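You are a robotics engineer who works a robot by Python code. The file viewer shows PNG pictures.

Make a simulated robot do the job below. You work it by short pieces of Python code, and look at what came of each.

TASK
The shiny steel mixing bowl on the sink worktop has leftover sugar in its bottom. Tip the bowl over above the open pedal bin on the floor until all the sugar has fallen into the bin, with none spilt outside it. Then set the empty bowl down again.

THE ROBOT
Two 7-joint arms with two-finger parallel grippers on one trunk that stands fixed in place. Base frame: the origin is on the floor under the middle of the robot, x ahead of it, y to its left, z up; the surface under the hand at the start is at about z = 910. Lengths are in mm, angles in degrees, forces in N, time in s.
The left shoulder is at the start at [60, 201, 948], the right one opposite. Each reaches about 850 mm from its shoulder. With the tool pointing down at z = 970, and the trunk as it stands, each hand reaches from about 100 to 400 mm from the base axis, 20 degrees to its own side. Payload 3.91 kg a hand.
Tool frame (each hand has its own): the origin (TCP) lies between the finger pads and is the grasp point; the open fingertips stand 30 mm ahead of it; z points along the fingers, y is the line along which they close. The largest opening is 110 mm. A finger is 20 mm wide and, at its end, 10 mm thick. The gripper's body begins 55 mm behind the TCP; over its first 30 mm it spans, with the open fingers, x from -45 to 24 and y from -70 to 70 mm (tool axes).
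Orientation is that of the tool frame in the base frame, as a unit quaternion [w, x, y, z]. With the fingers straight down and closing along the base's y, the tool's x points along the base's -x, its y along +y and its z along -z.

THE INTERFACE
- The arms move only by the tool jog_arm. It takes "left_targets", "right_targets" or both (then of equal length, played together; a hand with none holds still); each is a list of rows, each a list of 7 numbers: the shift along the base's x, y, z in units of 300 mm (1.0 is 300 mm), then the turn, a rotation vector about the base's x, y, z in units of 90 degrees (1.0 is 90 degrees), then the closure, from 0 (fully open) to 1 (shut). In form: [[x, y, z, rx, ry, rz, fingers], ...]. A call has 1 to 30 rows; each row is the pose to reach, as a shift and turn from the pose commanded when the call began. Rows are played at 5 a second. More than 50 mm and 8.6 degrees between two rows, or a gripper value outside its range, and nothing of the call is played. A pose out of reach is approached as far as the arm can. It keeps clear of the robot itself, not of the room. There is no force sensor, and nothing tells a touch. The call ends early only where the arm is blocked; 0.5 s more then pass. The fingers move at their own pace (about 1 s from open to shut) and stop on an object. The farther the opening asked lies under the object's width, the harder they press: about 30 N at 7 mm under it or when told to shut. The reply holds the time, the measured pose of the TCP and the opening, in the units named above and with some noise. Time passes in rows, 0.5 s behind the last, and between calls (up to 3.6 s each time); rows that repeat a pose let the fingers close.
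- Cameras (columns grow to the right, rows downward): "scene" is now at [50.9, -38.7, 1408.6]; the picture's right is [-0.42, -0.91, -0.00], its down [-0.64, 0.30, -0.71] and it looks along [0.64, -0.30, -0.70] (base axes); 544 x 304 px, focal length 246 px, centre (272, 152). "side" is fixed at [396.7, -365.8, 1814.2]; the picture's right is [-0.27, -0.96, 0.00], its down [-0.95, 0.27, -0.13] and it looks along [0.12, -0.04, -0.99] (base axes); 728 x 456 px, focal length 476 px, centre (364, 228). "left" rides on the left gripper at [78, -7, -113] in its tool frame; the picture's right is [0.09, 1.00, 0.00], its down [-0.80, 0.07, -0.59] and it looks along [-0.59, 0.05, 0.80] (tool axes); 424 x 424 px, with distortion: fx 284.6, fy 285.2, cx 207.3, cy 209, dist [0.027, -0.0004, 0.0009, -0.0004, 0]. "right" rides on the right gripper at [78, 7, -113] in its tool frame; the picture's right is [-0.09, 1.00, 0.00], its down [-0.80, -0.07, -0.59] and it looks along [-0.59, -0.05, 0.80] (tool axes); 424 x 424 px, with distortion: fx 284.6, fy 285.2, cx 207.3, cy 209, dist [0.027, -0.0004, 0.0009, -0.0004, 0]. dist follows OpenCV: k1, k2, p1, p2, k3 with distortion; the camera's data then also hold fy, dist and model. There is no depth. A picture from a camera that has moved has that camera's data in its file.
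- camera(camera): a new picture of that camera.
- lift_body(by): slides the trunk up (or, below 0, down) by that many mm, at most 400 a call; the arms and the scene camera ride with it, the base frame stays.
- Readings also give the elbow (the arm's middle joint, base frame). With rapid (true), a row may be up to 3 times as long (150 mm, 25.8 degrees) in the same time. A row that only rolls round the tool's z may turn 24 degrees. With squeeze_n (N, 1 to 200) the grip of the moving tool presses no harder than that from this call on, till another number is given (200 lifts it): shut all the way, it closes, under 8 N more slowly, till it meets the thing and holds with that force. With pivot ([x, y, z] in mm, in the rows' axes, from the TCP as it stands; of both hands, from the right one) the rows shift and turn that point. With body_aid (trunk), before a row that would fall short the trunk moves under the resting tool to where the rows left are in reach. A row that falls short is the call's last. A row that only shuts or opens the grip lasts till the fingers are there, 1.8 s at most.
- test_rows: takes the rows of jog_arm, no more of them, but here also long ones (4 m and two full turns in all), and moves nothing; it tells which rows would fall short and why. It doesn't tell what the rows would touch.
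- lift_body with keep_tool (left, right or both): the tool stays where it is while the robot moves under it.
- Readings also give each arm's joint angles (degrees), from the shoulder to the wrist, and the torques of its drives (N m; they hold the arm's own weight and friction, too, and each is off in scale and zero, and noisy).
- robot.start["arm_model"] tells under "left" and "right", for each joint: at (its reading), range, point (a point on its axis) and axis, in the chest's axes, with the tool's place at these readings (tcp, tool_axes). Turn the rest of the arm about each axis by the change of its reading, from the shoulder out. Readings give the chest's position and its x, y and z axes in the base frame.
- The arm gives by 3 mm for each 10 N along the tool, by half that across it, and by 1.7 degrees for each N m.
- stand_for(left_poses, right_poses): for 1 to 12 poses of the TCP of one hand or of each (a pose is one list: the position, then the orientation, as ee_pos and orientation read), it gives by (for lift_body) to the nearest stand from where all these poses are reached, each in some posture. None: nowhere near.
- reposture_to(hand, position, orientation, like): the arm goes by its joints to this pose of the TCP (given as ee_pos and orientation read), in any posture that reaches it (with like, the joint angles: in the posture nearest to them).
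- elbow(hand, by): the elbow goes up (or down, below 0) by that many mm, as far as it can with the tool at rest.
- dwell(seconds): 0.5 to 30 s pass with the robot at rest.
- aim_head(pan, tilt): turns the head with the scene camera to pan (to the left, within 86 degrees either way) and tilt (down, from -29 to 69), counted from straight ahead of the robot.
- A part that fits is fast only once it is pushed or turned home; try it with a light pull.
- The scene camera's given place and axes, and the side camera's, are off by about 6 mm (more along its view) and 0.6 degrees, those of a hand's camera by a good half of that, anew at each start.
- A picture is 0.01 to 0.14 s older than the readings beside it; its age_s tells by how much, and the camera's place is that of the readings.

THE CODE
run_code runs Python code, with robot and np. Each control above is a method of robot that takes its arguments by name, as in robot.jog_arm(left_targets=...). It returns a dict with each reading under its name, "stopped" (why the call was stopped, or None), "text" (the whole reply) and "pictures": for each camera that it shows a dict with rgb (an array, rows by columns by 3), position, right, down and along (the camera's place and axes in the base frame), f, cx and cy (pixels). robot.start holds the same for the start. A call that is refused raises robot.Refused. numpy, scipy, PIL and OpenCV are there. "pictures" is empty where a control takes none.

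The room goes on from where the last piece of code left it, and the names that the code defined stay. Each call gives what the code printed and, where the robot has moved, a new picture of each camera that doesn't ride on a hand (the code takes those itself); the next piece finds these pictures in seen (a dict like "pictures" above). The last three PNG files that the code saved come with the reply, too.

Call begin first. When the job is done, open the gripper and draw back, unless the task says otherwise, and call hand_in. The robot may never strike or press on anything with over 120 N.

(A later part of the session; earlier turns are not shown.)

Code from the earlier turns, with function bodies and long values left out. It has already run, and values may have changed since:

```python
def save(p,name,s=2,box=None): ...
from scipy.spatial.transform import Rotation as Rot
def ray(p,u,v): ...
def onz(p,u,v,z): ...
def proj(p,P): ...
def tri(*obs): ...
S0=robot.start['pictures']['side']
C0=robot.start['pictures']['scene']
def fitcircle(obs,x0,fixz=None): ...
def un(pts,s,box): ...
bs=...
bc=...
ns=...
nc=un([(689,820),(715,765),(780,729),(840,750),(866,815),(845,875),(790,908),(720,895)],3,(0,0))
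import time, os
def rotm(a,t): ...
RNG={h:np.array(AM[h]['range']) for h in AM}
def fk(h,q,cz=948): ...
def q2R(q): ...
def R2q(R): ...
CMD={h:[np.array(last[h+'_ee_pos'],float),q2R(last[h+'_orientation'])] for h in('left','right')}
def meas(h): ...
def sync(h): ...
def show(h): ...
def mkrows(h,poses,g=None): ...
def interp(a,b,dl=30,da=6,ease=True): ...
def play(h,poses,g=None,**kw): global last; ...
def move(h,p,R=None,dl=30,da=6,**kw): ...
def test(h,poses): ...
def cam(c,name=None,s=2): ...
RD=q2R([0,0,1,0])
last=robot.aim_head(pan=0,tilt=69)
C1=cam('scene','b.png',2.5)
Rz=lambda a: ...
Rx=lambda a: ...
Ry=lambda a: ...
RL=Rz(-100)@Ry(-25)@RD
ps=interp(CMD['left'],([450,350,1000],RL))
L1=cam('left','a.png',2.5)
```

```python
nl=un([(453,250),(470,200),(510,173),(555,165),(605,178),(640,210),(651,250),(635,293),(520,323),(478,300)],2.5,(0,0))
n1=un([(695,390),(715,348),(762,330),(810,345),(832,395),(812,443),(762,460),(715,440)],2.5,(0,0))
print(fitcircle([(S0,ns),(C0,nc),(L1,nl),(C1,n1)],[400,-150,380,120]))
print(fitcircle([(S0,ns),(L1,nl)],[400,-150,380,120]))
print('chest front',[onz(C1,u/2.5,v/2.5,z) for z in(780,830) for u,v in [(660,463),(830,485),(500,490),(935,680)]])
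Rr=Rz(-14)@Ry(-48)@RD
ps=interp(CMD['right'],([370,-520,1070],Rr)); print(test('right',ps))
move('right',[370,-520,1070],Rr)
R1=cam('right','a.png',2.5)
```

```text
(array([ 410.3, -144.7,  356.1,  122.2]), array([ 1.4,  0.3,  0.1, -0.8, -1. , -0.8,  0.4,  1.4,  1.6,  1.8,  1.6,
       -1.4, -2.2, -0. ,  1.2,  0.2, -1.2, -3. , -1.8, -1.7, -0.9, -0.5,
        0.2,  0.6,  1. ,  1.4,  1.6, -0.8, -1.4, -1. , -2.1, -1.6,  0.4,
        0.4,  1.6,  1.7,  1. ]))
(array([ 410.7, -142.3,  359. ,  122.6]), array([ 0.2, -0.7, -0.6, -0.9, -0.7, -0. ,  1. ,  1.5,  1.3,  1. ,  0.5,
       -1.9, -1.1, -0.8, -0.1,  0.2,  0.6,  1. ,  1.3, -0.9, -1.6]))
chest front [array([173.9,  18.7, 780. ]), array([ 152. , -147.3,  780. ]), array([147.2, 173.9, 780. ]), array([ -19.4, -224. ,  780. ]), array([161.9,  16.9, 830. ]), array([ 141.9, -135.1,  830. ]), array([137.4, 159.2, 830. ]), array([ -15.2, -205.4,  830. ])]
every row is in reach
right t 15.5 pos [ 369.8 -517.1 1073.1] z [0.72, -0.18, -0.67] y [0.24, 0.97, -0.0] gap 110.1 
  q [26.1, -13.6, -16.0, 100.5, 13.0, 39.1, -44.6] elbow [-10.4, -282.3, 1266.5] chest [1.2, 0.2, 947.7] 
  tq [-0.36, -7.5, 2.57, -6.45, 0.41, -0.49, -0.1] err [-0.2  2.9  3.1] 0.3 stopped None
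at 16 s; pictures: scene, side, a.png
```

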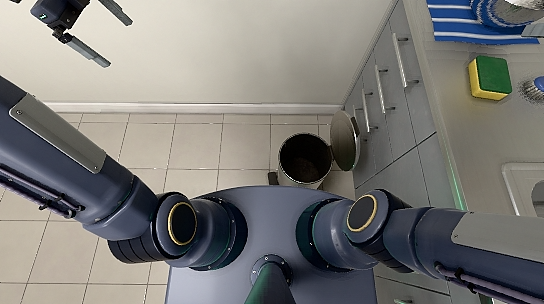

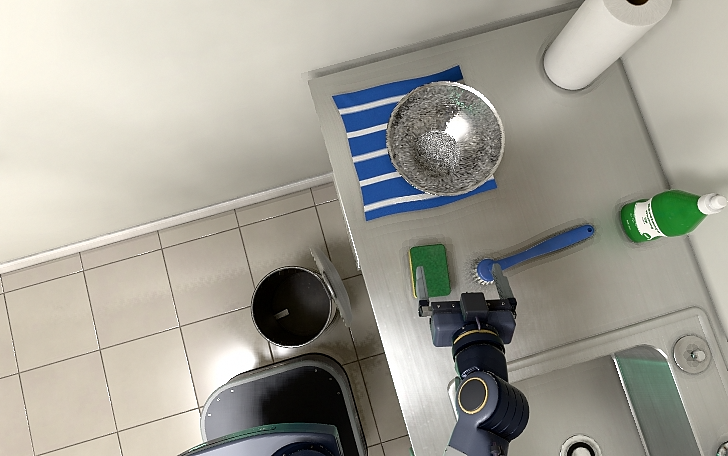

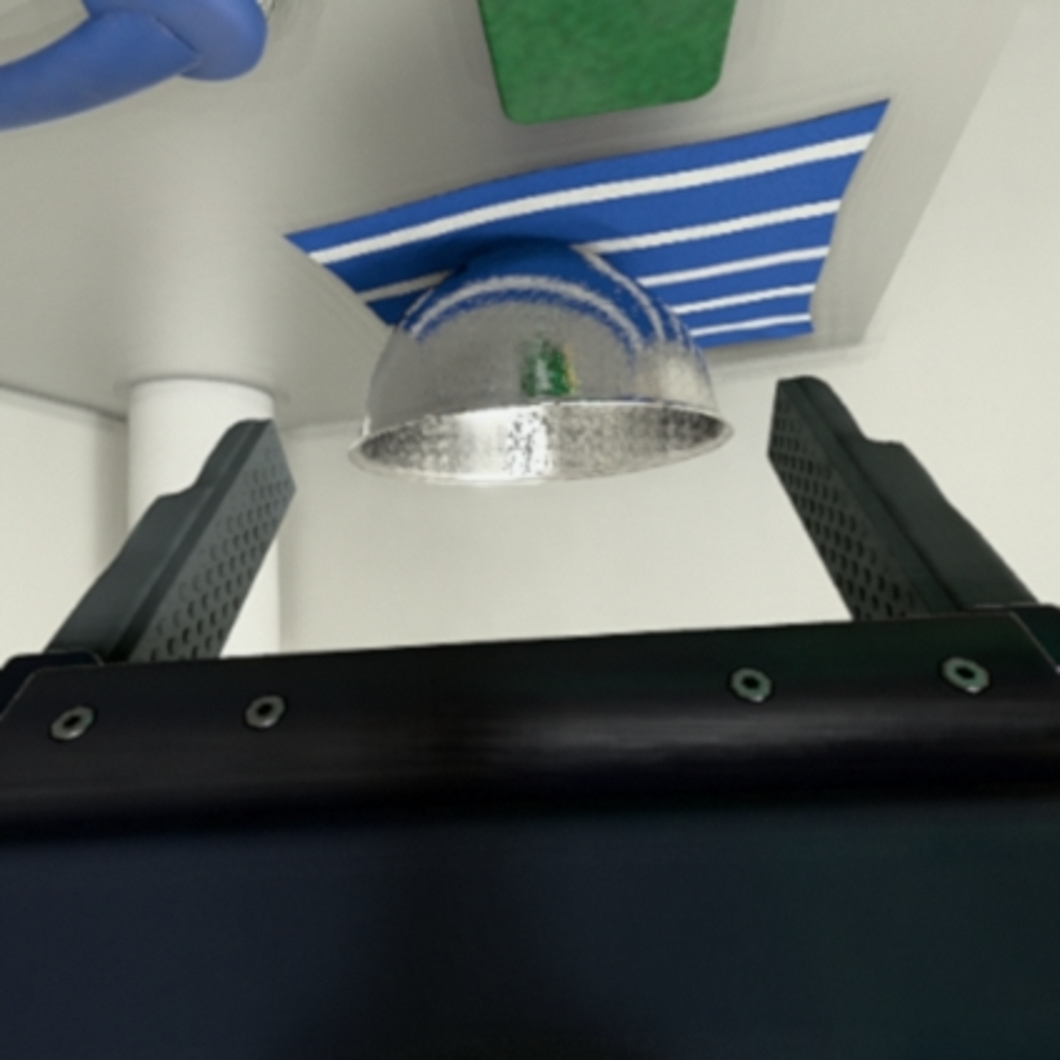

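```python
save(R1,'a.png',8,(130,85,305,205))
br=un([(348,457),(380,432),(450,411),(560,399),(660,402),(720,417),(735,430),(700,454),(600,477),(490,486),(400,480)],2.5,(0,0))
print(fitcircle([(S0,bs),(C0,bc),(R1,br)],[613,-578,999,105]))
print(fitcircle([(S0,bs),(R1,br)],[613,-578,999,105]))
print('cloth',tri((S0,732/2,441/2),(R1,889/2.5,99/2.5)),tri((S0,993/2,375/2),(R1,284/2.5,236/2.5)),tri((S0,665/2,193/2),(R1,813/2.5,333/2.5)))
```

```text
(array([ 608.4, -574.8, 1012.1,  102.9]), array([ 0.9,  1.1,  0.6,  0.9,  1. , -0.1, -0.3,  0.5, -0.5, -0.5,  0.8,
       -0. , -0.2, -3. , -2.9, -2.6, -2.2, -3.3, -0.9,  2. ,  3. ,  3.5,
        3.6,  2.7,  0.6, -1.4, -0.3, -0.4, -1.3, -3. , -2. ,  0. ,  1. ,
        1.6,  1.5]))
(array([ 609.1, -575.5, 1013.1,  103. ]), array([ 1.1,  1. ,  0.2,  0.2,  0.2, -0.8, -0.8,  0.5, -0.2,  0. ,  1.4,
        0.5,  0.1, -0.5,  0.8,  0.8, -0.1, -1.8, -2.1, -0.6,  0.3,  1. ,
        0.7]))
cloth (array([ 522. , -408.7,  914.1]), [3.6, 3.6]) (array([ 512.6, -665.2,  917.9]), [1.6, 1.6]) (array([ 777.1, -412.1,  915.9]), [2.7, 2.7])
at 16 s; pictures: a.png
```

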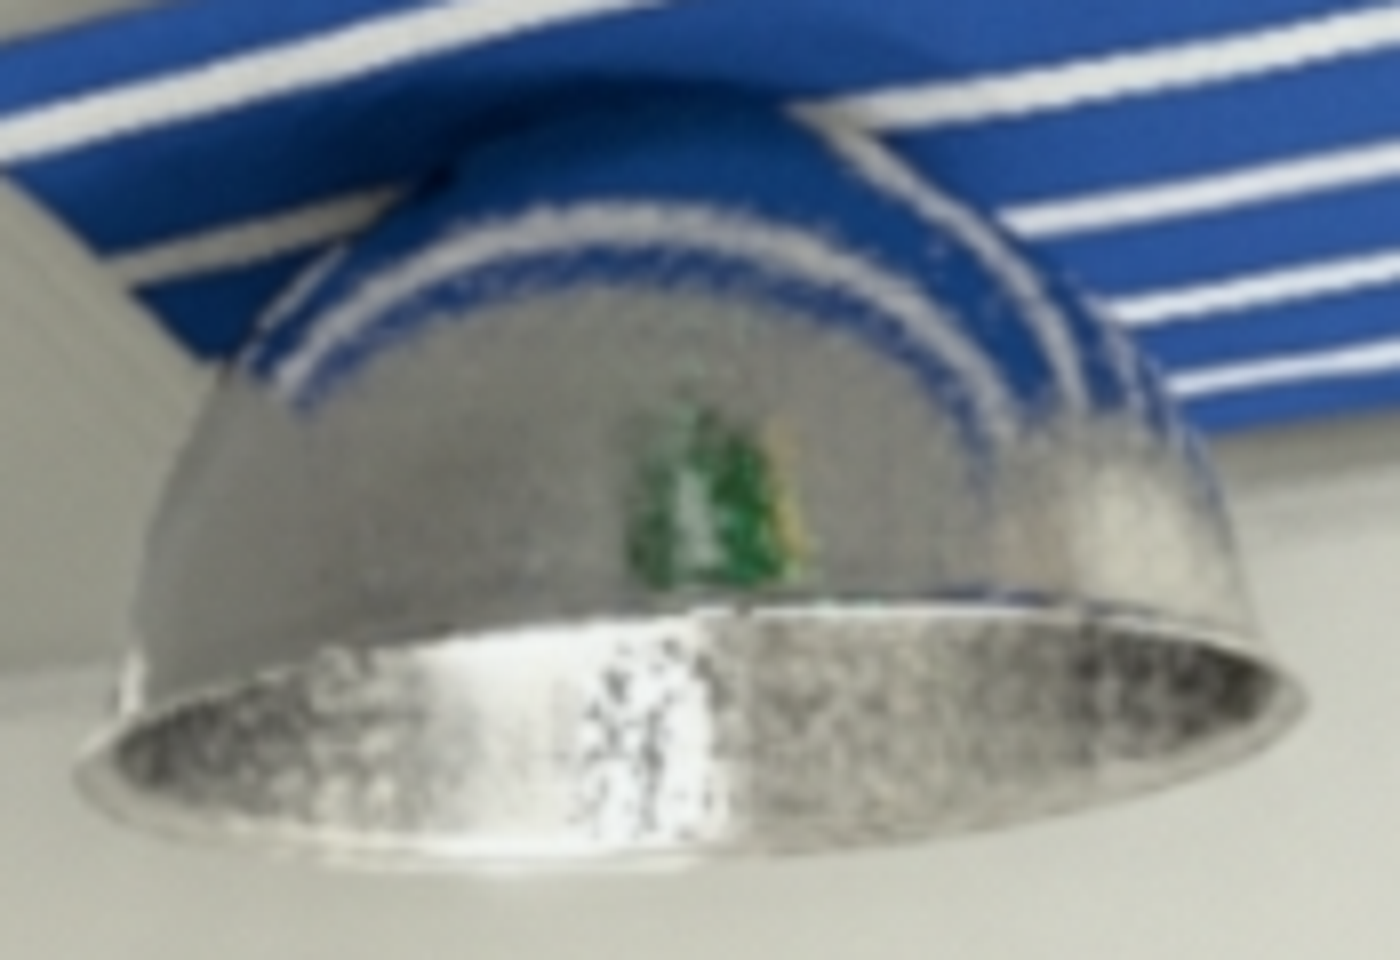

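```python
sil=un([(122,710),(135,600),(170,480),(230,370),(340,245),(410,185),(1262,640),(1235,520),(1180,410),(1100,300),(1000,205),(880,130)],8,(130,85))
for u,v in sil:
    o,d=ray(R1,u,v); c=np.array([609,-575.5]); s=((c-o[:2])@d[:2])/(d[:2]@d[:2]); X=o+s*d
    print(round(np.linalg.norm(X[:2]-c),1),round(X[2],1),end=' | ')
print()
for h in('right','left'):
    p,R,P,A=fk(h,np.zeros(7)); print(h,p,np.round(R,3).tolist(),P,np.round(A,3).tolist())
```

```text
94.9 1002.0 | 92.1 983.7 | 85.7 963.1 | 75.1 943.4 | 55.6 920.3 | 43.1 909.1 | 93.6 1003.4 | 91.1 983.4 | 84.0 963.6 | 72.8 942.4 | 57.8 922.6 | 38.7 905.5 | 
right [  59.6 -493.8 1752.2] [[1.0, -0.001, -0.001], [0.0, 0.94, -0.342], [0.002, 0.342, 0.94]] [[  60.9 -146.7  797.3]
 [  60.7 -201.7  948.6]
 [  60.5 -236.3 1043.9]
 [  60.2 -317.2 1266.3]
 [  60.1 -351.3 1360.2]
 [  59.8 -423.8 1559.5]
 [  59.7 -447.7 1625.3]] [[0.001, 0.342, -0.94], [-0.001, 0.94, 0.342], [-0.001, -0.342, 0.94], [-0.001, 0.94, 0.342], [-0.001, -0.342, 0.94], [-0.001, 0.94, 0.342], [-0.001, -0.342, 0.94]]
left [  59.4  495.4 1750.7] [[1.0, 0.0, -0.001], [-0.0, 0.939, 0.344], [0.001, -0.344, 0.939]] [[  60.9  145.7  796.9]
 [  60.7  201.1  948. ]
 [  60.5  236.  1043.2]
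 [  60.2  317.4 1265.4]
 [  60.   351.8 1359.1]
 [  59.8  424.8 1558.3]
 [  59.6  448.9 1624. ]] [[-0.001, 0.344, 0.939], [0.001, 0.939, -0.344], [0.001, -0.344, -0.939], [0.001, 0.939, -0.344], [0.001, -0.344, -0.939], [0.001, 0.939, -0.344], [0.001, -0.344, -0.939]]
at 16 s; pictures: none, as the robot has not moved
```

```python
LU,LF,LT=338.,312.,205.
BB={'right':Rx(20),'left':Rx(-20)}
SG={'right':np.array([-1,1,1,1,1,1,1]),'left':np.array([1,1,-1,1,-1,1,-1])}
SW=np.radians(np.arange(-180,180,5.))
def zyz(M,sg):
    b=sg*np.arccos(np.clip(M[:,2,2],-1,1))
    return np.arctan2(sg*M[:,1,2],sg*M[:,0,2]),b,np.arctan2(sg*M[:,2,1],-sg*M[:,2,0])
def ik(h,p,R,cz,s2=1,s6=1):
    S=np.array([60.5,-201.5 if h=='right' else 201.5,cz]);W=p-LT*R[:,2]
    d=W-S;D=np.linalg.norm(d)
    if D>LU+LF-3 or D<165: return None
    u=d/D;a=(LU**2-LF**2+D*D)/(2*D);r=np.sqrt(LU**2-a*a)
    e1=np.array([0,0,1.])-u[2]*u;e1/=np.linalg.norm(e1);e2=np.cross(u,e1)
    E=S+a*u+r*(np.cos(SW)[:,None]*e1+np.sin(SW)[:,None]*e2)
    z3=(E-S)/LU;z4=(W-E)/LF;y=np.cross(z3,z4);y/=np.linalg.norm(y,axis=1)[:,None]
    q4=np.arccos(np.clip((z3*z4).sum(1),-1,1))
    R3=np.stack([np.cross(y,z3),y,z3],2);R4=np.stack([np.cross(y,z4),y,z4],2)
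    a1=zyz(BB[h].T@R3,s2);a2=zyz(R4.transpose(0,2,1)@R,s6)
    q=np.degrees(np.stack([*a1,q4,*a2],1))*SG[h]
    return q,E,S,W
def boxd(P,lo,hi):
    d=np.maximum(lo-P,P-hi); return np.linalg.norm(np.maximum(d,0),axis=-1)+np.minimum(d.max(-1),0)
BIN=np.array([410,-144,360.])
LIDC=np.array([427,-276,497.]);LIDN=np.array([-0.153,0.985,0.08]);LIDN/=np.linalg.norm(LIDN)
def env(P,cz,selfc=True):
    d=np.minimum(boxd(P,np.array([-2000,-2000,-10]),np.array([2000,-365,915])),827-P[...,0])
    d=np.minimum(d,boxd(P,np.array([500,-400,100]),np.array([760,-345,830])))
    rr=np.linalg.norm(P[...,:2]-BIN[:2],axis=-1)
    a=np.stack([rr-124,P[...,2]-368],-1); d=np.minimum(d,np.linalg.norm(np.maximum(a,0),axis=-1)+np.minimum(a.max(-1),0))
    v=P-LIDC;n=v@LIDN;rr=np.linalg.norm(v-n[...,None]*LIDN,axis=-1)
    d=np.minimum(d,np.hypot(np.maximum(rr-132,0),np.maximum(np.abs(n+10)-15,0)))
    d=np.minimum(d,boxd(P,np.array([-300,-270,0]),np.array([260,270,260])))
    if selfc:
        d=np.minimum(d,boxd(P,np.array([-150,-225,cz-290]),np.array([185,225,cz-150])))
        d=np.minimum(d,boxd(P,np.array([-200,-110,0]),np.array([-20,110,cz-150])))
        d=np.minimum(d,boxd(P,np.array([-60,-70,cz-150]),np.array([70,70,cz+500]))+30)
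    return d
HANDP=np.array([[x,y,z] for x in(-45,24) for y in(-70,0,70) for z in(-55,-110)]+[[x,y,z] for x in(60,100) for y in(-15,30) for z in(-95,-135)]+[[x,y,z] for x,y in((45,0),(-45,0),(0,45),(0,-45)) for z in(-140,-175)],float)
th=np.linspace(0,2*np.pi,24,endpoint=False)
BOWLP=np.array([[r*np.cos(t),r*np.sin(t),z] for r,z in((103,0),(92,-27),(75,-66),(40,-98)) for t in th])
def graspT(al,be,s,depth=12):
    # tool pose in bowl frame (origin rim centre, grasp on +x)
    a,b=np.radians([al,be]);w=-np.array([np.sin(a),0,np.cos(a)]);n=np.array([np.cos(a),0,-np.sin(a)]);t=np.array([0,1.,0])
    z=np.cos(b)*w+np.sin(b)*t;y=s*n;x=np.cross(y,z)
    return np.array([99.,0,0])+depth*w,np.stack([x,y,z],1)
def bowlpose(lip,head,T,psi):
    # lip at bowl azimuth psi, pouring toward world heading head
    Rb=Rz(head)@Ry(T)@Rz(-psi); c=lip-Rb@(Rz(psi)@np.array([100.,0,0])); return c,Rb
def margins(h,p,R,cz,s2,s6):
    o=ik(h,p,R,cz,s2,s6)
    if o is None: return None
    q,E,S,W=o
    jm=np.minimum(q-RNG[h][:,0],RNG[h][:,1]-q).min(1)
    up=np.stack([S+(E-S)*k for k in(.6,.8,1)],1);fo=np.stack([E+(W-E)*k for k in(.25,.5,.75,1)],1)
    cm=np.minimum(env(up,cz).min(1)-62,env(fo,cz).min(1)-52)
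    return q,jm,cm,E
q,E,S,W=ik('right',*meas('right'),947.7,-1,1); i=np.linalg.norm(E-last['right_elbow'],axis=1).argmin(); print(q[i],last['right_joint angles'])
q,E,S,W=ik('left',*meas('left'),947.7,1,1); i=np.linalg.norm(E-last['left_elbow'],axis=1).argmin(); print(q[i],last['left_joint angles'])
def evalpour(h,al,be,s,psi,head,cz,lz,Ts=(70,90,110,130),back=30):
    gp,gR=graspT(al,be,s);lip=BIN+np.array([-back*np.cos(np.radians(head)),-back*np.sin(np.radians(head)),0]);lip[2]=lz
    poses=[];m0=99
    for T in Ts:
        c,Rb=bowlpose(lip,head,T,psi);p=c+Rb@gp;R=Rb@gR
        m0=min(m0,env(p+HANDP@R.T,cz).min()/2,env(c+BOWLP@Rb.T,cz).min()/2)
        if m0<8: return None
        poses.append((p,R))
    best=None
    for s6 in(1,-1):
        sc=None;prev=None;Qs=[];ok=True
        for p,R in poses[::-1]:
            o=margins(h,p,R,cz,1,s6)
            if o is None: return None
            m=np.minimum(o[1],o[2]/2)
            if sc is not None:
                dq=np.abs(o[0][:,None]-prev[None]).max(2)
                m=np.minimum(m,np.where(dq<45,sc[None],-99).max(1))
            sc=m;prev=o[0];Qs.append(o[0][m.argmax()])
            if sc.max()<0: ok=False;break
        if ok and(best is None or sc.max()>best[0]): best=(sc.max(),Qs[0],Qs[-1])
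    if best is None: return None
    return min(best[0],m0),best[1],best[2]
import itertools
t0=time.time();res=[]
for be,s,psi,head,cz in itertools.product((-25,0,25),(1,-1),(90,120,150,180,210,240,270),range(0,360,20),(600,700,800,900)):
    o=evalpour('right',25,be,s,psi,head,cz,450)
    if o: res.append((round(o[0],1),be,s,psi,head,cz,o[1].round(),o[2].round()))
print(time.time()-t0,len(res))
res.sort(key=lambda r:-r[0])
for r in res[:40]: print(r)
```

```text
[ 23.3 -13.8 -17.8 100.6  11.3  38.9 -42.9] [26.1, -13.6, -16.0, 100.5, 13.0, 39.1, -44.6]
[   8.8   20.3  -14.9   72.6    7.7   93.5 -122.1] [5.4, 20.4, -19.8, 72.8, 9.2, 93.6, -123.5]
4.5698933601379395 15
(np.float64(6.4), 25, 1, 120, 180, 600, array([-68.,  58., -11., 146.,  68., -98.,  44.]), array([-38.,  27.,  -7., 106., 120., -43., -69.]))
(np.float64(6.4), 25, -1, 120, 180, 600, array([ -68.,   58.,  -11.,  146., -112.,   98.,   44.]), array([-38.,  27.,  -7., 106., -60.,  43., -69.]))
(np.float64(4.3), -25, 1, 120, 180, 600, array([ -76.,   88.,  -29.,  114.,  108., -110.,   48.]), array([-73.,  60., -40., 111.,  92., -60., -15.]))
(np.float64(4.3), -25, -1, 120, 180, 600, array([-76.,  88., -29., 114., -72., 110.,  48.]), array([-73.,  60., -40., 111., -88.,  60., -15.]))
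(np.float64(4.0), 0, 1, 150, 180, 600, array([ -73.,   64.,  -15.,  148.,   80., -106.,   81.]), array([-64.,  29., -40., 111., 113., -34., -35.]))
(np.float64(4.0), 0, -1, 150, 180, 600, array([ -73.,   64.,  -15.,  148., -100.,  106.,   81.]), array([-64.,  29., -40., 111., -67.,  34., -35.]))
(np.float64(2.4), -25, 1, 180, 180, 600, array([ -68.,   56.,  -12.,  150.,   87., -104.,  104.]), array([-66.,  32., -47., 106., 121., -43., -17.]))
(np.float64(2.4), -25, -1, 180, 180, 600, array([-68.,  56., -12., 150., -93., 104., 104.]), array([-66.,  32., -47., 106., -59.,  43., -17.]))
(np.float64(2.3), -25, 1, 150, 180, 600, array([ -75.,   70.,  -19.,  131.,  101., -106.,   75.]), array([-75.,  49., -51., 107., 111., -46., -18.]))
(np.float64(2.3), -25, 1, 150, 200, 600, array([ -76.,   76.,  -21.,  148.,   90., -104.,  101.]), array([-76.,  38., -44., 119.,  85., -41.,  -7.]))
(np.float64(2.3), -25, -1, 150, 180, 600, array([-75.,  70., -19., 131., -79., 106.,  75.]), array([-75.,  49., -51., 107., -69.,  46., -18.]))
(np.float64(2.3), -25, -1, 150, 200, 600, array([-76.,  76., -21., 148., -90., 104., 101.]), array([-76.,  38., -44., 119., -95.,  41.,  -7.]))
(np.float64(2.2), 0, 1, 90, 180, 600, array([ -67.,   88.,  -22.,  115.,   93., -113.,   23.]), array([-75.,  59., -40., 116.,  90., -47., -37.]))
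(np.float64(2.2), 0, -1, 90, 180, 600, array([-67.,  88., -22., 115., -87., 113.,  23.]), array([-75.,  59., -40., 116., -90.,  47., -37.]))
(np.float64(1.9), -25, -1, 90, 180, 600, array([-73., 107., -41., 100., -70., 113.,  21.]), array([ -76.,   76.,  -41.,  117., -101.,   66.,  -13.]))
at 16 s; pictures: none, as the robot has not moved
```

```python
for h in('right','left'):
  for lz in(430,480,530,600):
    t0=time.time();res=[]
    for be,psi,head,cz in itertools.product((-30,-15,0,15,30),range(75,286,15),range(0,360,15),(570,640,720,820,920)):
        o=evalpour(h,25,be,1,psi,head,cz,lz,Ts=(80,100,115,130))
        if o: res.append((round(float(o[0]),1),be,psi,head,cz,o[1].round().astype(int).tolist(),o[2].round().astype(int).tolist()))
    res.sort(key=lambda r:-r[0]);print(h,lz,round(time.time()-t0),len(res))
    seenk=set();n=0
    for r in res:
        k=(r[1],r[3]//45)
        if k in seenk: continue
        seenk.add(k);print('  ',r);n+=1
        if n>6:break
    if time.time()-t0>40: break
```

```text
right 430 10 30
   (10.7, 30, 105, 180, 570, [-63, 57, -6, 139, 72, -98, 24], [-64, 32, -31, 113, 116, -39, -65])
   (10.3, 15, 120, 180, 570, [-68, 62, -11, 141, 76, -105, 44], [-79, 36, -49, 118, 105, -32, -40])
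   (7.0, 0, 135, 180, 570, [-73, 66, -15, 140, 84, -107, 62], [-79, 36, -48, 119, 94, -39, -17])
   (6.7, -15, 150, 180, 570, [-73, 65, -15, 139, 92, -108, 76], [-78, 37, -46, 118, 95, -48, -4])
   (5.3, -30, 165, 180, 570, [-68, 59, -11, 138, 98, -110, 86], [-75, 38, -45, 113, 103, -56, 2])
   (4.6, 30, 210, 30, 570, [-64, 113, -90, 64, -24, 110, -167], [-72, 58, -51, 98, -29, 109, -91])
right 480 13 150
   (12.8, 30, 75, 195, 570, [-65, 61, -12, 137, 72, -102, 6], [-75, 36, -33, 122, 98, -47, -72])
   (9.8, -30, 180, 165, 640, [-68, 58, -11, 133, 104, -105, 90], [-74, 41, -54, 109, 121, -53, 5])
   (9.8, 0, 105, 165, 640, [-72, 85, -26, 109, 102, -104, 20], [-69, 57, -36, 108, 102, -61, -29])
   (9.8, 15, 75, 165, 570, [-70, 79, -30, 108, 99, -101, -12], [-67, 53, -31, 106, 105, -67, -62])
   (9.8, 30, 75, 165, 570, [-64, 66, -18, 111, 95, -99, -16], [-66, 49, -34, 100, 122, -63, -79])
   (9.7, -15, 180, 165, 640, [-69, 59, -11, 142, 94, -104, 97], [-79, 33, -60, 117, 111, -38, 8])
   (9.6, 15, 120, 180, 570, [-71, 49, -12, 142, 74, -102, 33], [-86, 32, -55, 113, 118, -35, -58])
right 530 18 221
   (14.7, 30, 75, 180, 570, [-66, 53, -14, 126, 82, -100, -14], [-73, 37, -33, 108, 114, -60, -85])
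   (12.0, -30, 195, 165, 570, [-85, 24, -25, 140, 92, -101, 71], [-91, 32, -77, 99, 140, -56, -17])
   (12.0, 15, 75, 165, 640, [-69, 82, -29, 106, 100, -101, -10], [-65, 55, -30, 106, 104, -67, -59])
   (12.0, 30, 75, 165, 570, [-67, 58, -20, 112, -87, 100, 157], [-69, 45, -37, 97, -55, 67, 93])
   (11.8, 15, 105, 180, 570, [-71, 46, -14, 135, 76, -103, 11], [-86, 32, -51, 109, 116, -46, -68])
   (11.4, 0, 90, 165, 720, [-71, 99, -32, 98, 108, -103, 7], [-68, 70, -35, 107, 100, -63, -30])
   (10.2, -15, 180, 165, 570, [-82, 28, -20, 142, 85, -104, 63], [-96, 31, -80, 103, 136, -47, -26])
right 600 37 1196
   (22.5, 30, 120, 165, 570, [-77, 19, -15, 128, 80, -88, -13], [-70, 21, -39, 86, 140, -65, -84])
   (20.6, 30, 90, 180, 570, [-70, 29, -10, 130, 77, -94, -24], [-82, 28, -45, 96, 131, -61, -100])
   (17.4, 15, 90, 150, 820, [-67, 96, -31, 90, 114, -97, -5], [-64, 72, -42, 96, 128, -56, -51])
   (16.5, 15, 105, 180, 570, [-78, 31, -19, 133, 72, -98, -6], [-92, 29, -57, 101, 125, -52, -84])
   (13.2, 0, 75, 150, 720, [-70, 101, -47, 89, -65, 102, 155], [-67, 72, -41, 99, -68, 71, 125])
   (13.1, 0, 135, 180, 570, [-86, 23, -25, 139, 70, -101, 16], [-101, 30, -74, 100, 130, -46, -66])
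   (13.0, -30, 285, 60, 820, [-69, 96, -35, 89, -30, 101, -36], [-65, 60, -27, 119, -36, 66, -2])
left 430 13 331
   (11.5, -30, 270, 15, 570, [21, 90, 66, 69, 1, 94, 99], [20, 96, 100, 98, -56, 90, 125])
   (11.5, -15, 255, 15, 570, [21, 100, 78, 64, -1, 98, 120], [18, 99, 104, 93, -50, 94, 137])
   (11.5, 0, 240, 15, 570, [20, 98, 74, 63, 10, 96, 131], [19, 96, 100, 92, -40, 86, 147])
   (11.5, 15, 210, 15, 570, [11, 89, 58, 55, 27, 97, 152], [12, 68, 72, 89, -7, 69, 151])
   (11.5, 30, 180, 15, 570, [0, 83, 45, 45, -146, -97, -3], [-22, 43, 19, 85, -146, -69, -32])
   (11.3, -30, 180, 195, 570, [-66, 59, 11, 121, -129, 104, 57], [-1, 90, 100, 105, -144, 102, -7])
   (11.3, 30, 105, 195, 570, [-68, 60, 4, 127, -109, 99, 139], [5, 67, 80, 113, -112, 98, 82])
left 480 17 648
   (13.5, -30, 270, 15, 570, [21, 89, 74, 71, 1, 93, 107], [17, 91, 105, 95, -52, 92, 128])
   (13.5, -15, 255, 15, 570, [20, 98, 85, 66, -2, 96, 127], [14, 95, 108, 90, -46, 95, 141])
   (13.5, 0, 225, 15, 570, [12, 97, 87, 53, 4, 101, 156], [10, 80, 94, 83, -28, 87, 158])
   (13.5, 15, 210, 15, 570, [9, 82, 56, 57, -146, -96, -26], [-14, 41, 25, 85, -145, -81, -56])
   (13.5, 30, 180, 15, 570, [-1, 79, 47, 45, -144, -97, 1], [-24, 40, 19, 81, -146, -74, -26])
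   (13.3, -30, 180, 195, 570, [-65, 51, 13, 121, -129, 99, 49], [-3, 78, 97, 100, -132, 98, -4])
   (13.3, 30, 75, 195, 570, [-67, 62, -11, 135, 45, -101, -7], [15, 84, 91, 126, 43, -100, -81])
left 530 21 838
   (15.5, -30, 270, 15, 570, [20, 87, 81, 71, 0, 92, 114], [15, 80, 101, 91, -41, 89, 126])
   (15.5, -15, 255, 15, 570, [18, 94, 88, 66, 2, 94, 131], [13, 83, 104, 86, -36, 92, 138])
   (15.5, 0, 240, 15, 570, [18, 92, 83, 66, 12, 90, 141], [14, 77, 96, 85, -22, 84, 144])
   (15.5, 15, 210, 15, 570, [7, 78, 58, 57, -143, -95, -22], [-16, 38, 26, 80, -143, -86, -50])
   (15.5, 30, 180, 15, 570, [1, 97, 110, 44, -21, 93, -150], [-6, 90, 122, 74, -60, 94, -142])
   (15.3, -30, 120, 195, 570, [15, 96, 60, 134, -59, -86, -146], [14, 97, 98, 129, -1, -93, -141])
   (15.3, 30, 75, 195, 570, [-64, 49, -7, 136, 42, -97, -17], [13, 75, 95, 122, 53, -99, -81])
left 600 44 2637
   (25.1, -30, 285, 15, 570, [23, 80, 79, 81, 11, 78, 101], [18, 66, 92, 89, -24, 78, 104])
   (25.1, -15, 270, 15, 570, [21, 85, 82, 76, 16, 82, 114], [15, 70, 94, 84, -18, 83, 116])
   (25.1, 0, 240, 15, 570, [15, 84, 83, 65, 20, 88, 144], [9, 68, 95, 76, -13, 87, 145])
   (25.1, 15, 225, 15, 570, [12, 71, 61, 68, 45, 86, 145], [9, 53, 75, 79, 12, 78, 142])
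   (25.1, 30, 195, 15, 570, [3, 66, 51, 57, -133, -86, -5], [-24, 32, 18, 74, -135, -83, -31])
   (24.6, -30, 75, 180, 570, [19, 93, 59, 110, -89, -86, -67], [16, 92, 78, 124, -28, -90, -82])
   (24.6, 30, 120, 180, 570, [-55, 24, 21, 125, -112, 86, 89], [-13, 39, 64, 81, -78, 86, 34])
at 16 s; pictures: none, as the robot has not moved
```

```python
def detail(al,be,psi,head,cz,lip,Ts,s=-1,h='right',pr=True):
    gp,gR=graspT(al,be,s);out=[]
    for T in Ts:
        c,Rb=bowlpose(np.array(lip,float),head,T,psi);p=c+Rb@gp;R=Rb@gR
        hc=env(p+HANDP@R.T,cz).min();bc_=env(c+BOWLP@Rb.T,cz).min()
        o=margins(h,p,R,cz,1,1)
        if o is None:
            if pr: print(T,'unreach')
            out.append(-50);continue
        m=np.minimum(o[1],o[2]/2);m[np.abs(SW)>2]=-99;i=m.argmax()
        if pr: print(T,'tcp',p.round(),'W',(p-LT*R[:,2]).round(),'hand',round(hc),'bowl',round(bc_),'jm',round(o[1][i]),'arm',round(o[2][i]),'sw',round(np.degrees(SW[i])),'q',o[0][i].round(),'E',o[3][i].round())
        out.append(min(m[i],hc/2.5,bc_/2.5))
    return out
from scipy.optimize import differential_evolution
for be in(0,15,25):
  for lz in(450,490):
    def f(x):
        psi,head,cz,dx,dy=x
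        return -min(detail(25,be,psi,head,cz,[410+dx,-144+dy,lz],(70,100,128),pr=False))
    s=differential_evolution(f,[(80,190),(140,210),(565,800),(0,40),(0,20)],maxiter=25,popsize=10,seed=1,polish=False)
    print(be,lz,s.x,s.fun)
    x=s.x;detail(25,be,x[0],x[1],x[2],[410+x[3],-144+x[4],lz],(40,70,100,128))
```

```text
0 450 [102.9 160.6 679.4  37.8  19.1] -12.313912989285384
40 tcp [572. -72. 519.] W [502.  43. 674.] hand 162 bowl 10 jm 54 arm 119 sw 5 q [-36.  64. -14.  78. -55.  61. -76.] E [306. -86. 881.]
70 tcp [527. -56. 560.] W [397.  80. 642.] hand 169 bowl 31 jm 42 arm 93 sw 5 q [-45.  63. -12.  95. -82.  73. -35.] E [272. -51. 896.]
100 tcp [469. -35. 571.] W [321. 106. 558.] hand 129 bowl 56 jm 28 arm 52 sw -10 q [-62.  78. -22.  99. -82.  87.  -6.] E [216.  48. 846.]
128 tcp [416. -17. 552.] W [295. 116. 453.] hand 75 bowl 75 jm 13 arm 25 sw -25 q [-71.  99. -28.  91. -70. 102.  11.] E [171. 112. 739.]
0 490 [105.4 157.5 709.5  39.6  19.9] -12.603321690033297
40 tcp [579. -80. 562.] W [517.  36. 719.] hand 164 bowl 12 jm 54 arm 114 sw 0 q [-38.  64. -20.  75. -47.  61. -79.] E [300. -77. 913.]
70 tcp [533. -61. 604.] W [411.  80. 689.] hand 201 bowl 33 jm 45 arm 83 sw 0 q [-49.  63. -17.  92. -76.  70. -37.] E [259. -42. 932.]
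100 tcp [474. -36. 615.] W [333. 112. 605.] hand 142 bowl 60 jm 28 arm 52 sw -10 q [-62.  76. -22.  98. -80.  87.  -7.] E [216.  42. 886.]
128 tcp [421. -14. 595.] W [304. 124. 499.] hand 86 bowl 83 jm 13 arm 25 sw -25 q [-71.  97. -29.  90. -70. 102.   9.] E [172. 109. 781.]
15 450 [ 85.6 165.9 623.3  30.   19.6] -15.043107561495859
40 tcp [538. -53. 501.] W [482.  52. 669.] hand 160 bowl 16 jm 51 arm 106 sw 5 q [ -40.   57.  -14.   81.  -46.   64. -101.] E [279. -92. 857.]
70 tcp [503. -44. 533.] W [377.  78. 638.] hand 158 bowl 38 jm 43 arm 92 sw 10 q [-45.  54.  -6.  99. -79.  72. -57.] E [255. -86. 874.]
100 tcp [458. -32. 543.] W [300.  98. 558.] hand 134 bowl 57 jm 28 arm 55 sw 0 q [-59.  66. -14. 107. -88.  87. -24.] E [221.  -1. 843.]
128 tcp [416. -22. 530.] W [272. 105. 456.] hand 77 bowl 70 jm 15 arm 30 sw -15 q [-69.  86. -22. 102. -80. 100.  -1.] E [180.  87. 754.]
15 490 [ 85.8 168.2 663.7  38.2  19.8] -15.585264629424756
40 tcp [544. -49. 542.] W [484.  53. 709.] hand 182 bowl 21 jm 52 arm 106 sw 5 q [ -40.   58.  -14.   81.  -46.   63. -103.] E [280. -91. 896.]
70 tcp [509. -41. 574.] W [377.  76. 679.] hand 198 bowl 40 jm 45 arm 93 sw 10 q [-45.  54.  -6.  99. -81.  70. -58.] E [255. -88. 915.]
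100 tcp [462. -31. 584.] W [299.  92. 598.] hand 138 bowl 58 jm 30 arm 56 sw 0 q [-58.  65. -14. 108. -90.  85. -23.] E [221.  -3. 885.]
128 tcp [420. -23. 570.] W [271.  98. 496.] hand 83 bowl 69 jm 16 arm 31 sw -15 q [-69.  86. -22. 104. -82.  99.   1.] E [182.  85. 795.]
25 450 [125.6 166.1 568.9  11.6  19. ] -16.103744536958914
40 tcp [562. -81. 541.] W [546. -63. 745.] hand 124 bowl 19 jm 45 arm 107 sw -5 q [ -39.   48.  -33.   69.   -1.   70. -109.] E [ 255. -129.  836.]
70 tcp [501. -66. 592.] W [389. -25. 758.] hand 155 bowl 40 jm 52 arm 106 sw 10 q [-48.  27. -17. 100. -49.  51. -64.] E [ 164. -195.  891.]
100 tcp [424. -47. 604.] W [247.  11. 689.] hand 187 bowl 60 jm 28 arm 95 sw 10 q [-59.  25.  -7. 124. -90.  66. -12.] E [ 135. -192.  898.]
128 tcp [356. -30. 579.] W [161.  32. 566.] hand 97 bowl 71 jm 18 arm 32 sw 5 q [-69.  47.  -4. 134. -98.  96.  25.] E [149. -62. 864.]
25 490 [111.3 174.4 583.   19.2  19.5] -17.446497866459197
40 tcp [547. -48. 568.] W [527.  -4. 767.] hand 165 bowl 29 jm 42 arm 85 sw -10 q [ -47.   51.  -37.   68.   -4.   73. -122.] E [238. -92. 849.]
70 tcp [494. -43. 612.] W [377.  10. 773.] hand 184 bowl 44 jm 54 arm 104 sw 15 q [-43.  29.  -4.  98. -58.  60. -73.] E [ 181. -197.  899.]
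100 tcp [425. -36. 624.] W [245.  23. 702.] hand 197 bowl 55 jm 30 arm 74 sw 5 q [-68.  27. -17. 122. -89.  64. -26.] E [ 120. -169.  914.]
128 tcp [364. -30. 602.] W [169.  31. 585.] hand 110 bowl 64 jm 18 arm 36 sw 5 q [ -68.   46.   -5.  134. -100.   97.   13.] E [151. -69. 880.]
at 16 s; pictures: none, as the robot has not moved
```

```python
AL,BE,PSI,HEAD=24,10,105,165
gp,gR=graspT(AL,BE,-1)
BC=np.array([609,-575.5,1010.])
def tool(c,Rb): return np.array(c,float)+Rb@gp,Rb@gR
def info(p,R,cz,sws=(-20,0,20)):
    o=margins('right',p,R,cz,1,1)
    if o is None: print('unreach');return
    for s in sws:
        i=np.abs(np.degrees(SW)-s).argmin();print('  sw',s,'q',o[0][i].round(),'E',o[3][i].round(),'cm',round(o[2][i]))
for A in(110,130,150):
    p,R=tool(BC,Rz(A));print(A,p,R[:,2].round(2).tolist());info(p,R,948,(0,));info(p+[0,0,90],R,948,(0,))
for c,A,cz in(([540,-350,1100],100,948),([500,-100,1080],60,948),([500,-80,900],60,948),([500,-80,620],60,660)):
    p,R=tool(c,Rz(A));print(c,p);info(p,R,cz)
detail(AL,BE,PSI,HEAD,660,[440,-124,480],(40,60,80,100,115,130,140))
```

```text
110 [ 576.8 -487.1  999. ] [-0.03, -0.44, -0.9]
  sw 0 q [  0.  43. -28.  43. -25.  83. 143.] E [ 290. -288. 1180.] cm 143
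  sw 0 q [  5.  49. -25.  14. -25. 104. 133.] E [ 314. -297. 1151.] cm 126
130 [ 548.5 -503.4  999. ] [0.12, -0.42, -0.9]
  sw 0 q [ -4.  33. -35.  60. -21.  67. 123.] E [ 242. -286. 1220.] cm 164
  sw 0 q [ -4.  33. -35.  43. -19.  83. 117.] E [ 245. -288. 1218.] cm 163
150 [ 527.5 -528.4  999. ] [0.26, -0.35, -0.9]
  sw 0 q [ -4.  27. -40.  68. -11.  57.  95.] E [ 212. -295. 1235.] cm 170
  sw 0 q [ -4.  26. -41.  52. -10.  73.  91.] E [ 210. -294. 1236.] cm 171
[540, -350, 1100] [ 523.7 -257.3 1089. ]
  sw -20 q [-41.  44. -59.  52.  -9. 101. 162.] E [ 237. -141. 1230.] cm 104
  sw 0 q [-32.  38. -34.  52. -25. 103. 171.] E [ 235. -190. 1237.] cm 125
  sw 20 q [-19.  35.  -5.  52. -41. 108. 179.] E [ 243. -239. 1230.] cm 151
[500, -100, 1080] [ 547.1  -18.5 1069. ]
unreach
[500, -80, 900] [547.1   1.5 889. ]
  sw -20 q [ -36.   76.  -40.   31.   12.  111. -130.] E [ 325.  -48. 1092.] cm 122
  sw 0 q [ -32.   73.  -19.   31.   -6.  111. -124.] E [ 336.  -75. 1097.] cm 134
  sw 20 q [ -26.   73.    2.   31.  -23.  112. -118.] E [ 349. -101. 1092.] cm 147
[500, -80, 620] [547.1   1.5 609. ]
  sw -20 q [ -36.   76.  -40.   29.   12.  113. -130.] E [325. -49. 805.] cm 122
  sw 0 q [ -32.   73.  -19.   29.   -6.  112. -124.] E [336. -75. 810.] cm 133
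  sw 20 q [ -27.   72.    2.   29.  -23.  114. -119.] E [ 348. -100.  805.] cm 146
40 tcp [562. -63. 552.] W [507.  25. 729.] hand 164 bowl 18 jm 54 arm 113 sw 5 q [-37.  55. -16.  78. -41.  61. -92.] E [ 282. -109.  898.]
60 tcp [533. -55. 582.] W [423.  47. 723.] hand 184 bowl 33 jm 53 arm 102 sw 10 q [-41.  49.  -8.  94. -69.  62. -59.] E [ 254. -119.  925.]
80 tcp [495. -45. 601.] W [347.  68. 687.] hand 194 bowl 47 jm 42 arm 86 sw 10 q [-47.  50.  -6. 106. -87.  73. -31.] E [237. -97. 929.]
100 tcp [453. -33. 604.] W [286.  84. 627.] hand 141 bowl 61 jm 28 arm 61 sw 5 q [-56.  59.  -9. 112. -93.  87.  -8.] E [221. -36. 907.]
115 tcp [422. -25. 597.] W [256.  92. 570.] hand 87 bowl 68 jm 21 arm 35 sw -5 q [-66.  70. -16. 112. -88.  94.   6.] E [188.  32. 868.]
130 tcp [394. -18. 582.] W [242.  96. 506.] hand 62 bowl 74 jm 15 arm 5 sw -15 q [-73.  83. -21. 108. -81. 100.  18.] E [157.  87. 807.]
140 tcp [378. -13. 568.] W [241.  96. 463.] hand 46 bowl 77 jm 2 arm 0 sw -10 q [-68.  89. -17. 104. -81. 113.  25.] E [187.  92. 770.]
at 16 s; pictures: none, as the robot has not moved
```

```python
for be in(-15,-5,5):
  g_,R_=graspT(24,be,-1)
  for A in(60,70,80,90):
    for cz in(1040,1140):
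        p=BC+Rz(A)@g_;R=Rz(A)@R_;o=margins('right',p,R,cz,1,1)
        if o is None: print(be,A,cz,'unreach');continue
        print(be,A,cz,[o[0][np.abs(np.degrees(SW)-s).argmin()].round().astype(int).tolist() for s in(0,30)])
for be in(0,15,25):
  for lz in(490,):
    def f(x):
        psi,head,cz,dx,dy=x
        return -min(detail(24,be,psi,head,cz,[410+dx,-144+dy,lz],(70,100,128),s=1,pr=False))
    s=differential_evolution(f,[(45,120),(130,220),(565,850),(0,40),(0,20)],maxiter=30,popsize=10,seed=1,polish=False)
    print(be,lz,s.x,s.fun)
    x=s.x;detail(24,be,x[0],x[1],x[2],[410+x[3],-144+x[4],lz],(40,70,100,128),s=1)
```

```text
-15 60 1040 [[9, 62, -22, 23, -26, 81, -170], [15, 61, 11, 23, -56, 85, -165]]
-15 60 1140 [[10, 65, -21, 33, -28, 68, -163], [19, 65, 12, 33, -59, 74, -156]]
-15 70 1040 [[5, 52, -24, 42, -25, 68, -175], [18, 51, 12, 42, -56, 75, -166]]
-15 70 1140 [[8, 58, -22, 49, -29, 56, -168], [22, 57, 13, 49, -61, 65, -158]]
-15 80 1040 [[2, 46, -27, 55, -24, 58, 176], [20, 44, 13, 55, -56, 67, -171]]
-15 80 1140 [[6, 52, -24, 60, -28, 46, -176], [24, 51, 14, 60, -63, 57, -163]]
-15 90 1040 [[0, 41, -29, 64, -21, 50, 165], [24, 39, 15, 64, -55, 60, -179]]
-15 90 1140 [[6, 48, -25, 69, -26, 37, 173], [28, 46, 15, 69, -64, 50, -169]]
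-5 60 1040 unreach
-5 60 1140 unreach
-5 70 1040 [[10, 63, -21, 18, -24, 89, 180], [15, 63, 11, 18, -54, 92, -177]]
-5 70 1140 [[11, 66, -21, 30, -25, 75, -174], [19, 65, 12, 30, -55, 80, -168]]
-5 80 1040 [[6, 53, -24, 39, -24, 75, 174], [18, 52, 12, 39, -53, 82, -178]]
-5 80 1140 [[8, 58, -22, 47, -26, 63, -180], [22, 57, 13, 47, -57, 71, -170]]
-5 90 1040 [[3, 47, -26, 52, -23, 65, 166], [20, 45, 13, 52, -53, 74, 177]]
-5 90 1140 [[7, 53, -24, 58, -26, 53, 172], [24, 52, 14, 58, -59, 64, -175]]
5 60 1040 unreach
5 60 1140 unreach
5 70 1040 unreach
5 70 1140 unreach
5 80 1040 [[11, 66, -21, 11, -25, 98, 169], [14, 66, 10, 11, -54, 100, 171]]
5 80 1140 [[12, 68, -21, 27, -25, 82, 176], [19, 67, 12, 27, -54, 87, -178]]
5 90 1040 [[6, 54, -23, 37, -25, 82, 165], [17, 53, 12, 37, -54, 88, 172]]
5 90 1140 [[9, 59, -22, 45, -26, 70, 171], [21, 58, 12, 45, -56, 78, 180]]
0 490 [ 77.2 157.3 654.1  40.   19.7] -12.47294464165904
40 tcp [548. -66. 532.] W [455.  61. 664.] hand 157 bowl 11 jm 50 arm 103 sw 5 q [-41.  60. -13.  86. -65.  65.  92.] E [279. -79. 881.]
70 tcp [520. -54. 561.] W [383.  91. 607.] hand 123 bowl 32 jm 36 arm 78 sw 0 q [-51.  66. -16.  95. -83.  79. 126.] E [255. -25. 867.]
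100 tcp [483. -39. 570.] W [347. 106. 519.] hand 85 bowl 60 jm 24 arm 44 sw -20 q [-65.  84. -30.  94. -79.  90. 148.] E [203.  71. 794.]
128 tcp [448. -24. 559.] W [354. 103. 429.] hand 38 bowl 83 jm 12 arm 25 sw -40 q [-70. 104. -41.  85. -68. 103. 160.] E [171. 117. 682.]
15 490 [ 66.9 164.  608.9  39.9  19.7] -15.152045131597452
40 tcp [527. -56. 522.] W [454.  63. 672.] hand 164 bowl 17 jm 47 arm 95 sw 5 q [-44.  54. -14.  85. -53.  68.  69.] E [259. -91. 860.]
70 tcp [504. -50. 546.] W [373.  87. 624.] hand 128 bowl 38 jm 39 arm 78 sw 5 q [-50.  56. -12.  98. -79.  76. 107.] E [240. -66. 861.]
100 tcp [474. -41. 554.] W [326. 100. 540.] hand 85 bowl 60 jm 24 arm 53 sw -5 q [-60.  68. -19. 102. -87.  91. 137.] E [218.  11. 819.]
128 tcp [445. -33. 546.] W [324. 101. 449.] hand 40 bowl 74 jm 15 arm 30 sw -25 q [-69.  88. -32.  97. -78. 100. 157.] E [180.  92. 726.]
25 490 [ 59.5 166.7 635.9  23.6  19.8] -16.89113037887941
40 tcp [498. -56. 515.] W [444.  69. 669.] hand 151 bowl 21 jm 46 arm 96 sw 5 q [-44.  57. -13.  87. -50.  69.  63.] E [266. -81. 876.]
70 tcp [480. -52. 535.] W [362.  88. 627.] hand 132 bowl 42 jm 40 arm 78 sw 5 q [-50.  58. -11. 100. -74.  75. 103.] E [244. -55. 879.]
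100 tcp [454. -46. 543.] W [310. 100. 550.] hand 84 bowl 62 jm 28 arm 52 sw -5 q [-61.  71. -18. 104. -81.  87. 134.] E [216.  22. 836.]
128 tcp [429. -40. 538.] W [303. 102. 462.] hand 45 bowl 73 jm 17 arm 34 sw -20 q [-68.  89. -27.  98. -74.  98. 155.] E [186.  90. 751.]
at 16 s; pictures: none, as the robot has not moved
```

```python
AL,BE,PSI,HEAD,CZ=22,20,68,166,630
gp,gR=graspT(AL,BE,1,16); gp=gp+[0,-2,0]
A0=135
for c,A,cz in((BC,A0,948),(BC+[0,0,90],A0,948),([500,-330,1090],120,948),([450,-120,980],105,948),([450,-90,860],HEAD-PSI,948),([450,-90,860-318],HEAD-PSI,630)):
    p,R=tool(c,Rz(A));print(c,p);info(p,R,cz,(0,))
detail(AL,BE,PSI,HEAD,CZ,[435,-126,490],(20,40,60,80,100,115,125,135),s=1)
p,R=tool(BC+[0,0,100],Rz(A0))
ps=interp(CMD['right'],([430,-510,1130],CMD['right'][1]))
ps+=interp(ps[-1],(p,R)); print(len(ps),test('right',ps))
```

```text
[ 609.  -575.5 1010. ] [ 544.6 -508.3  995.2]
  sw 0 q [ -3.  36. -32.  57. -28.  73. -58.] E [ 258. -286. 1209.] cm 159
[ 609.  -575.5 1100. ] [ 544.6 -508.3 1085.2]
  sw 0 q [ -2.  36. -32.  39. -27.  88. -66.] E [ 261. -287. 1206.] cm 157
[500, -330, 1090] [ 455.2 -248.5 1075.2]
  sw 0 q [-48.  29. -44.  73. -28.  98. -21.] E [ 170. -188. 1267.] cm 104
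[450, -120, 980] [427.9 -29.6 965.2]
  sw 0 q [-50.  48. -23.  71. -14. 100.  22.] E [ 222. -101. 1227.] cm 81
[450, -90, 860] [439.    2.4 845.2]
  sw 0 q [-45.  60. -19.  71. -10.  89.  32.] E [ 270.  -65. 1176.] cm 94
[450, -90, 542] [439.    2.4 527.2]
  sw 0 q [-45.  60. -19.  71. -10.  89.  32.] E [270. -65. 858.] cm 94
20 tcp [519. -57. 502.] W [517.  40. 682.] hand 165 bowl 7 jm 45 arm 91 sw -10 q [-46.  63. -31.  74. -16.  70.  34.] E [270. -52. 849.]
40 tcp [511. -55. 523.] W [451.  56. 684.] hand 169 bowl 19 jm 50 arm 97 sw 5 q [-43.  54. -14.  87. -48.  65.  67.] E [260. -93. 881.]
60 tcp [497. -51. 540.] W [388.  72. 663.] hand 158 bowl 33 jm 45 arm 94 sw 10 q [-44.  52.  -7.  98. -72.  70.  96.] E [252. -96. 888.]
80 tcp [478. -46. 552.] W [336.  85. 620.] hand 128 bowl 48 jm 38 arm 72 sw 5 q [-52.  57. -11. 105. -83.  77. 120.] E [233. -54. 880.]
100 tcp [456. -41. 556.] W [301.  94. 562.] hand 98 bowl 60 jm 26 arm 57 sw 0 q [-58.  66. -14. 107. -88.  89. 141.] E [224.  -2. 849.]
115 tcp [439. -37. 553.] W [289.  97. 512.] hand 74 bowl 67 jm 19 arm 41 sw -10 q [-65.  76. -21. 106. -84.  94. 153.] E [198.  51. 807.]
125 tcp [429. -34. 549.] W [289.  97. 478.] hand 57 bowl 71 jm 13 arm 25 sw -20 q [-71.  85. -27. 103. -78.  95. 159.] E [172.  87. 767.]
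135 tcp [420. -32. 544.] W [293.  96. 444.] hand 42 bowl 74 jm 7 arm 22 sw -25 q [-72.  92. -30.  99. -75. 100. 165.] E [167. 104. 729.]
22 every row is in reach
at 16 s; pictures: scene, side
```

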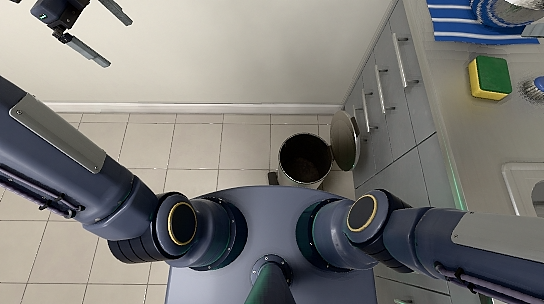

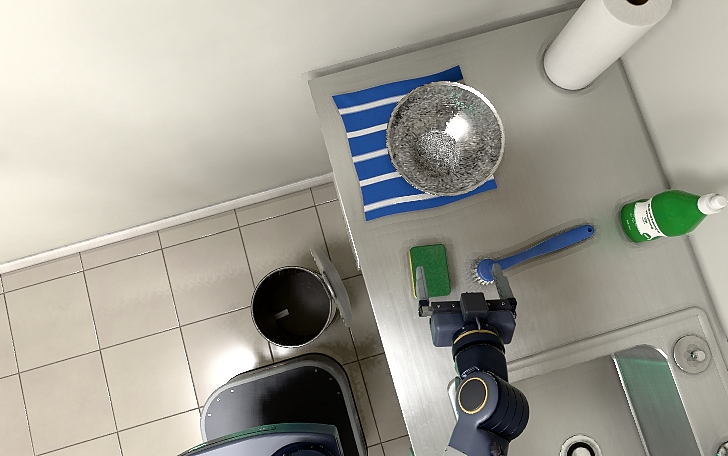

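```python
play('right',ps);show('right')
last=robot.aim_head(pan=-35,tilt=35)
R2=cam('right','a.png',2.5)
```

```text
right t 20.5 pos [ 543.6 -507.3 1098.4] z [0.01, -0.49, -0.87] y [-0.66, 0.65, -0.37] gap 110.1 
  q [8.5, 34.4, -2.4, 36.6, -47.0, 94.4, -61.7] elbow [247.9, -325.9, 1203.1] chest [1.8, 1.4, 948.7] 
  tq [-4.9, -16.83, 1.78, -5.72, -0.5, -0.17, -0.06] err [-1.   1.   3.2] 0.1 stopped None
at 22 s; pictures: scene, side, a.png
```

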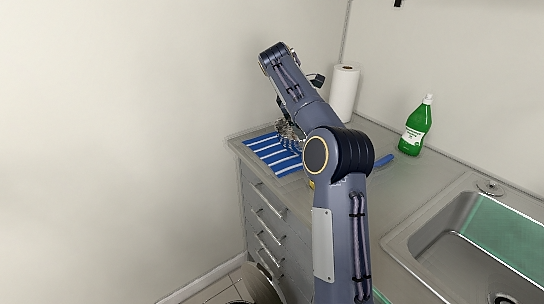

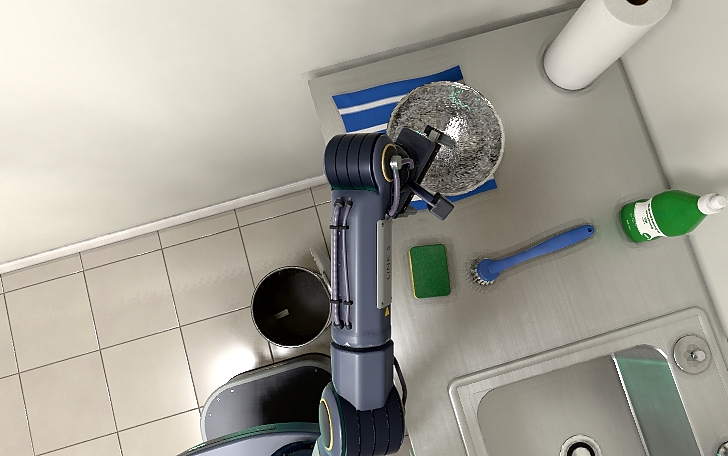

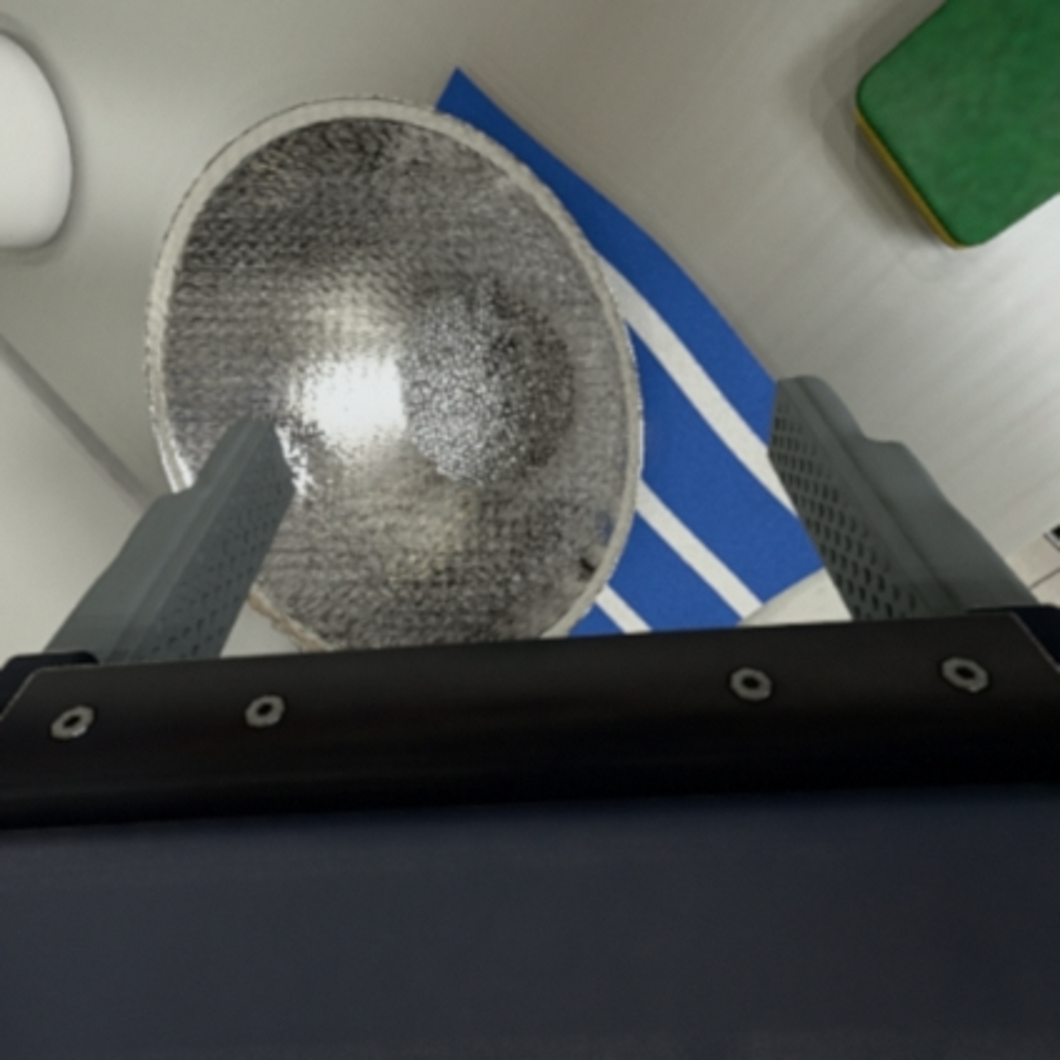

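```python
b2=un([(144,350),(160,255),(200,175),(270,115),(360,95),(440,111),(520,162),(590,245),(630,335),(643,430),(634,520),(600,592),(550,640),(300,648),(250,605),(165,470)],2.5,(0,0))
print(fitcircle([(R1,br),(R2,b2)],[609,-575,1010,103]))
print(fitcircle([(S0,bs),(R1,br),(R2,b2)],[609,-575,1010,103]))
print('cloth',tri((R2,458/2.5,66/2.5),(R1,284/2.5,236/2.5)))
save(R2,'a.png',9,(130,90,250,210))
```

```text
(array([ 613. , -578.2, 1011.7,  101.6]), array([ 0.9, -0.4,  0.9,  1. ,  0.5, -0.2,  1.3,  0.5,  0.9,  1.4,  1.2,
        0.3, -0.8, -0.5, -0. , -0.1,  0.1, -0.4, -0.1,  0.4, -0.1,  0.8,
       -0. , -2.2,  0.5, -0.1,  0.4]))
(array([ 612.5, -577.7, 1011.9,  101.6]), array([ 2.6,  1.6, -0.3, -0.9, -0.9, -1.4, -0.4,  2.1,  2.2,  2.9,  4.3,
        3. ,  1. , -0.3,  1. ,  1.1,  0.5, -0.5,  0.8,  0.3,  0.8,  1.4,
        1.1,  0.6, -0.4, -0.3,  0.1, -0.3, -0.4, -1.2, -1. , -0.6, -1.1,
       -0.2, -0.9, -3. ,  0.5, -0. ,  0.7]))
cloth (array([ 517. , -669.7,  915. ]), [0.4, 0.4])
at 22 s; pictures: a.png
```

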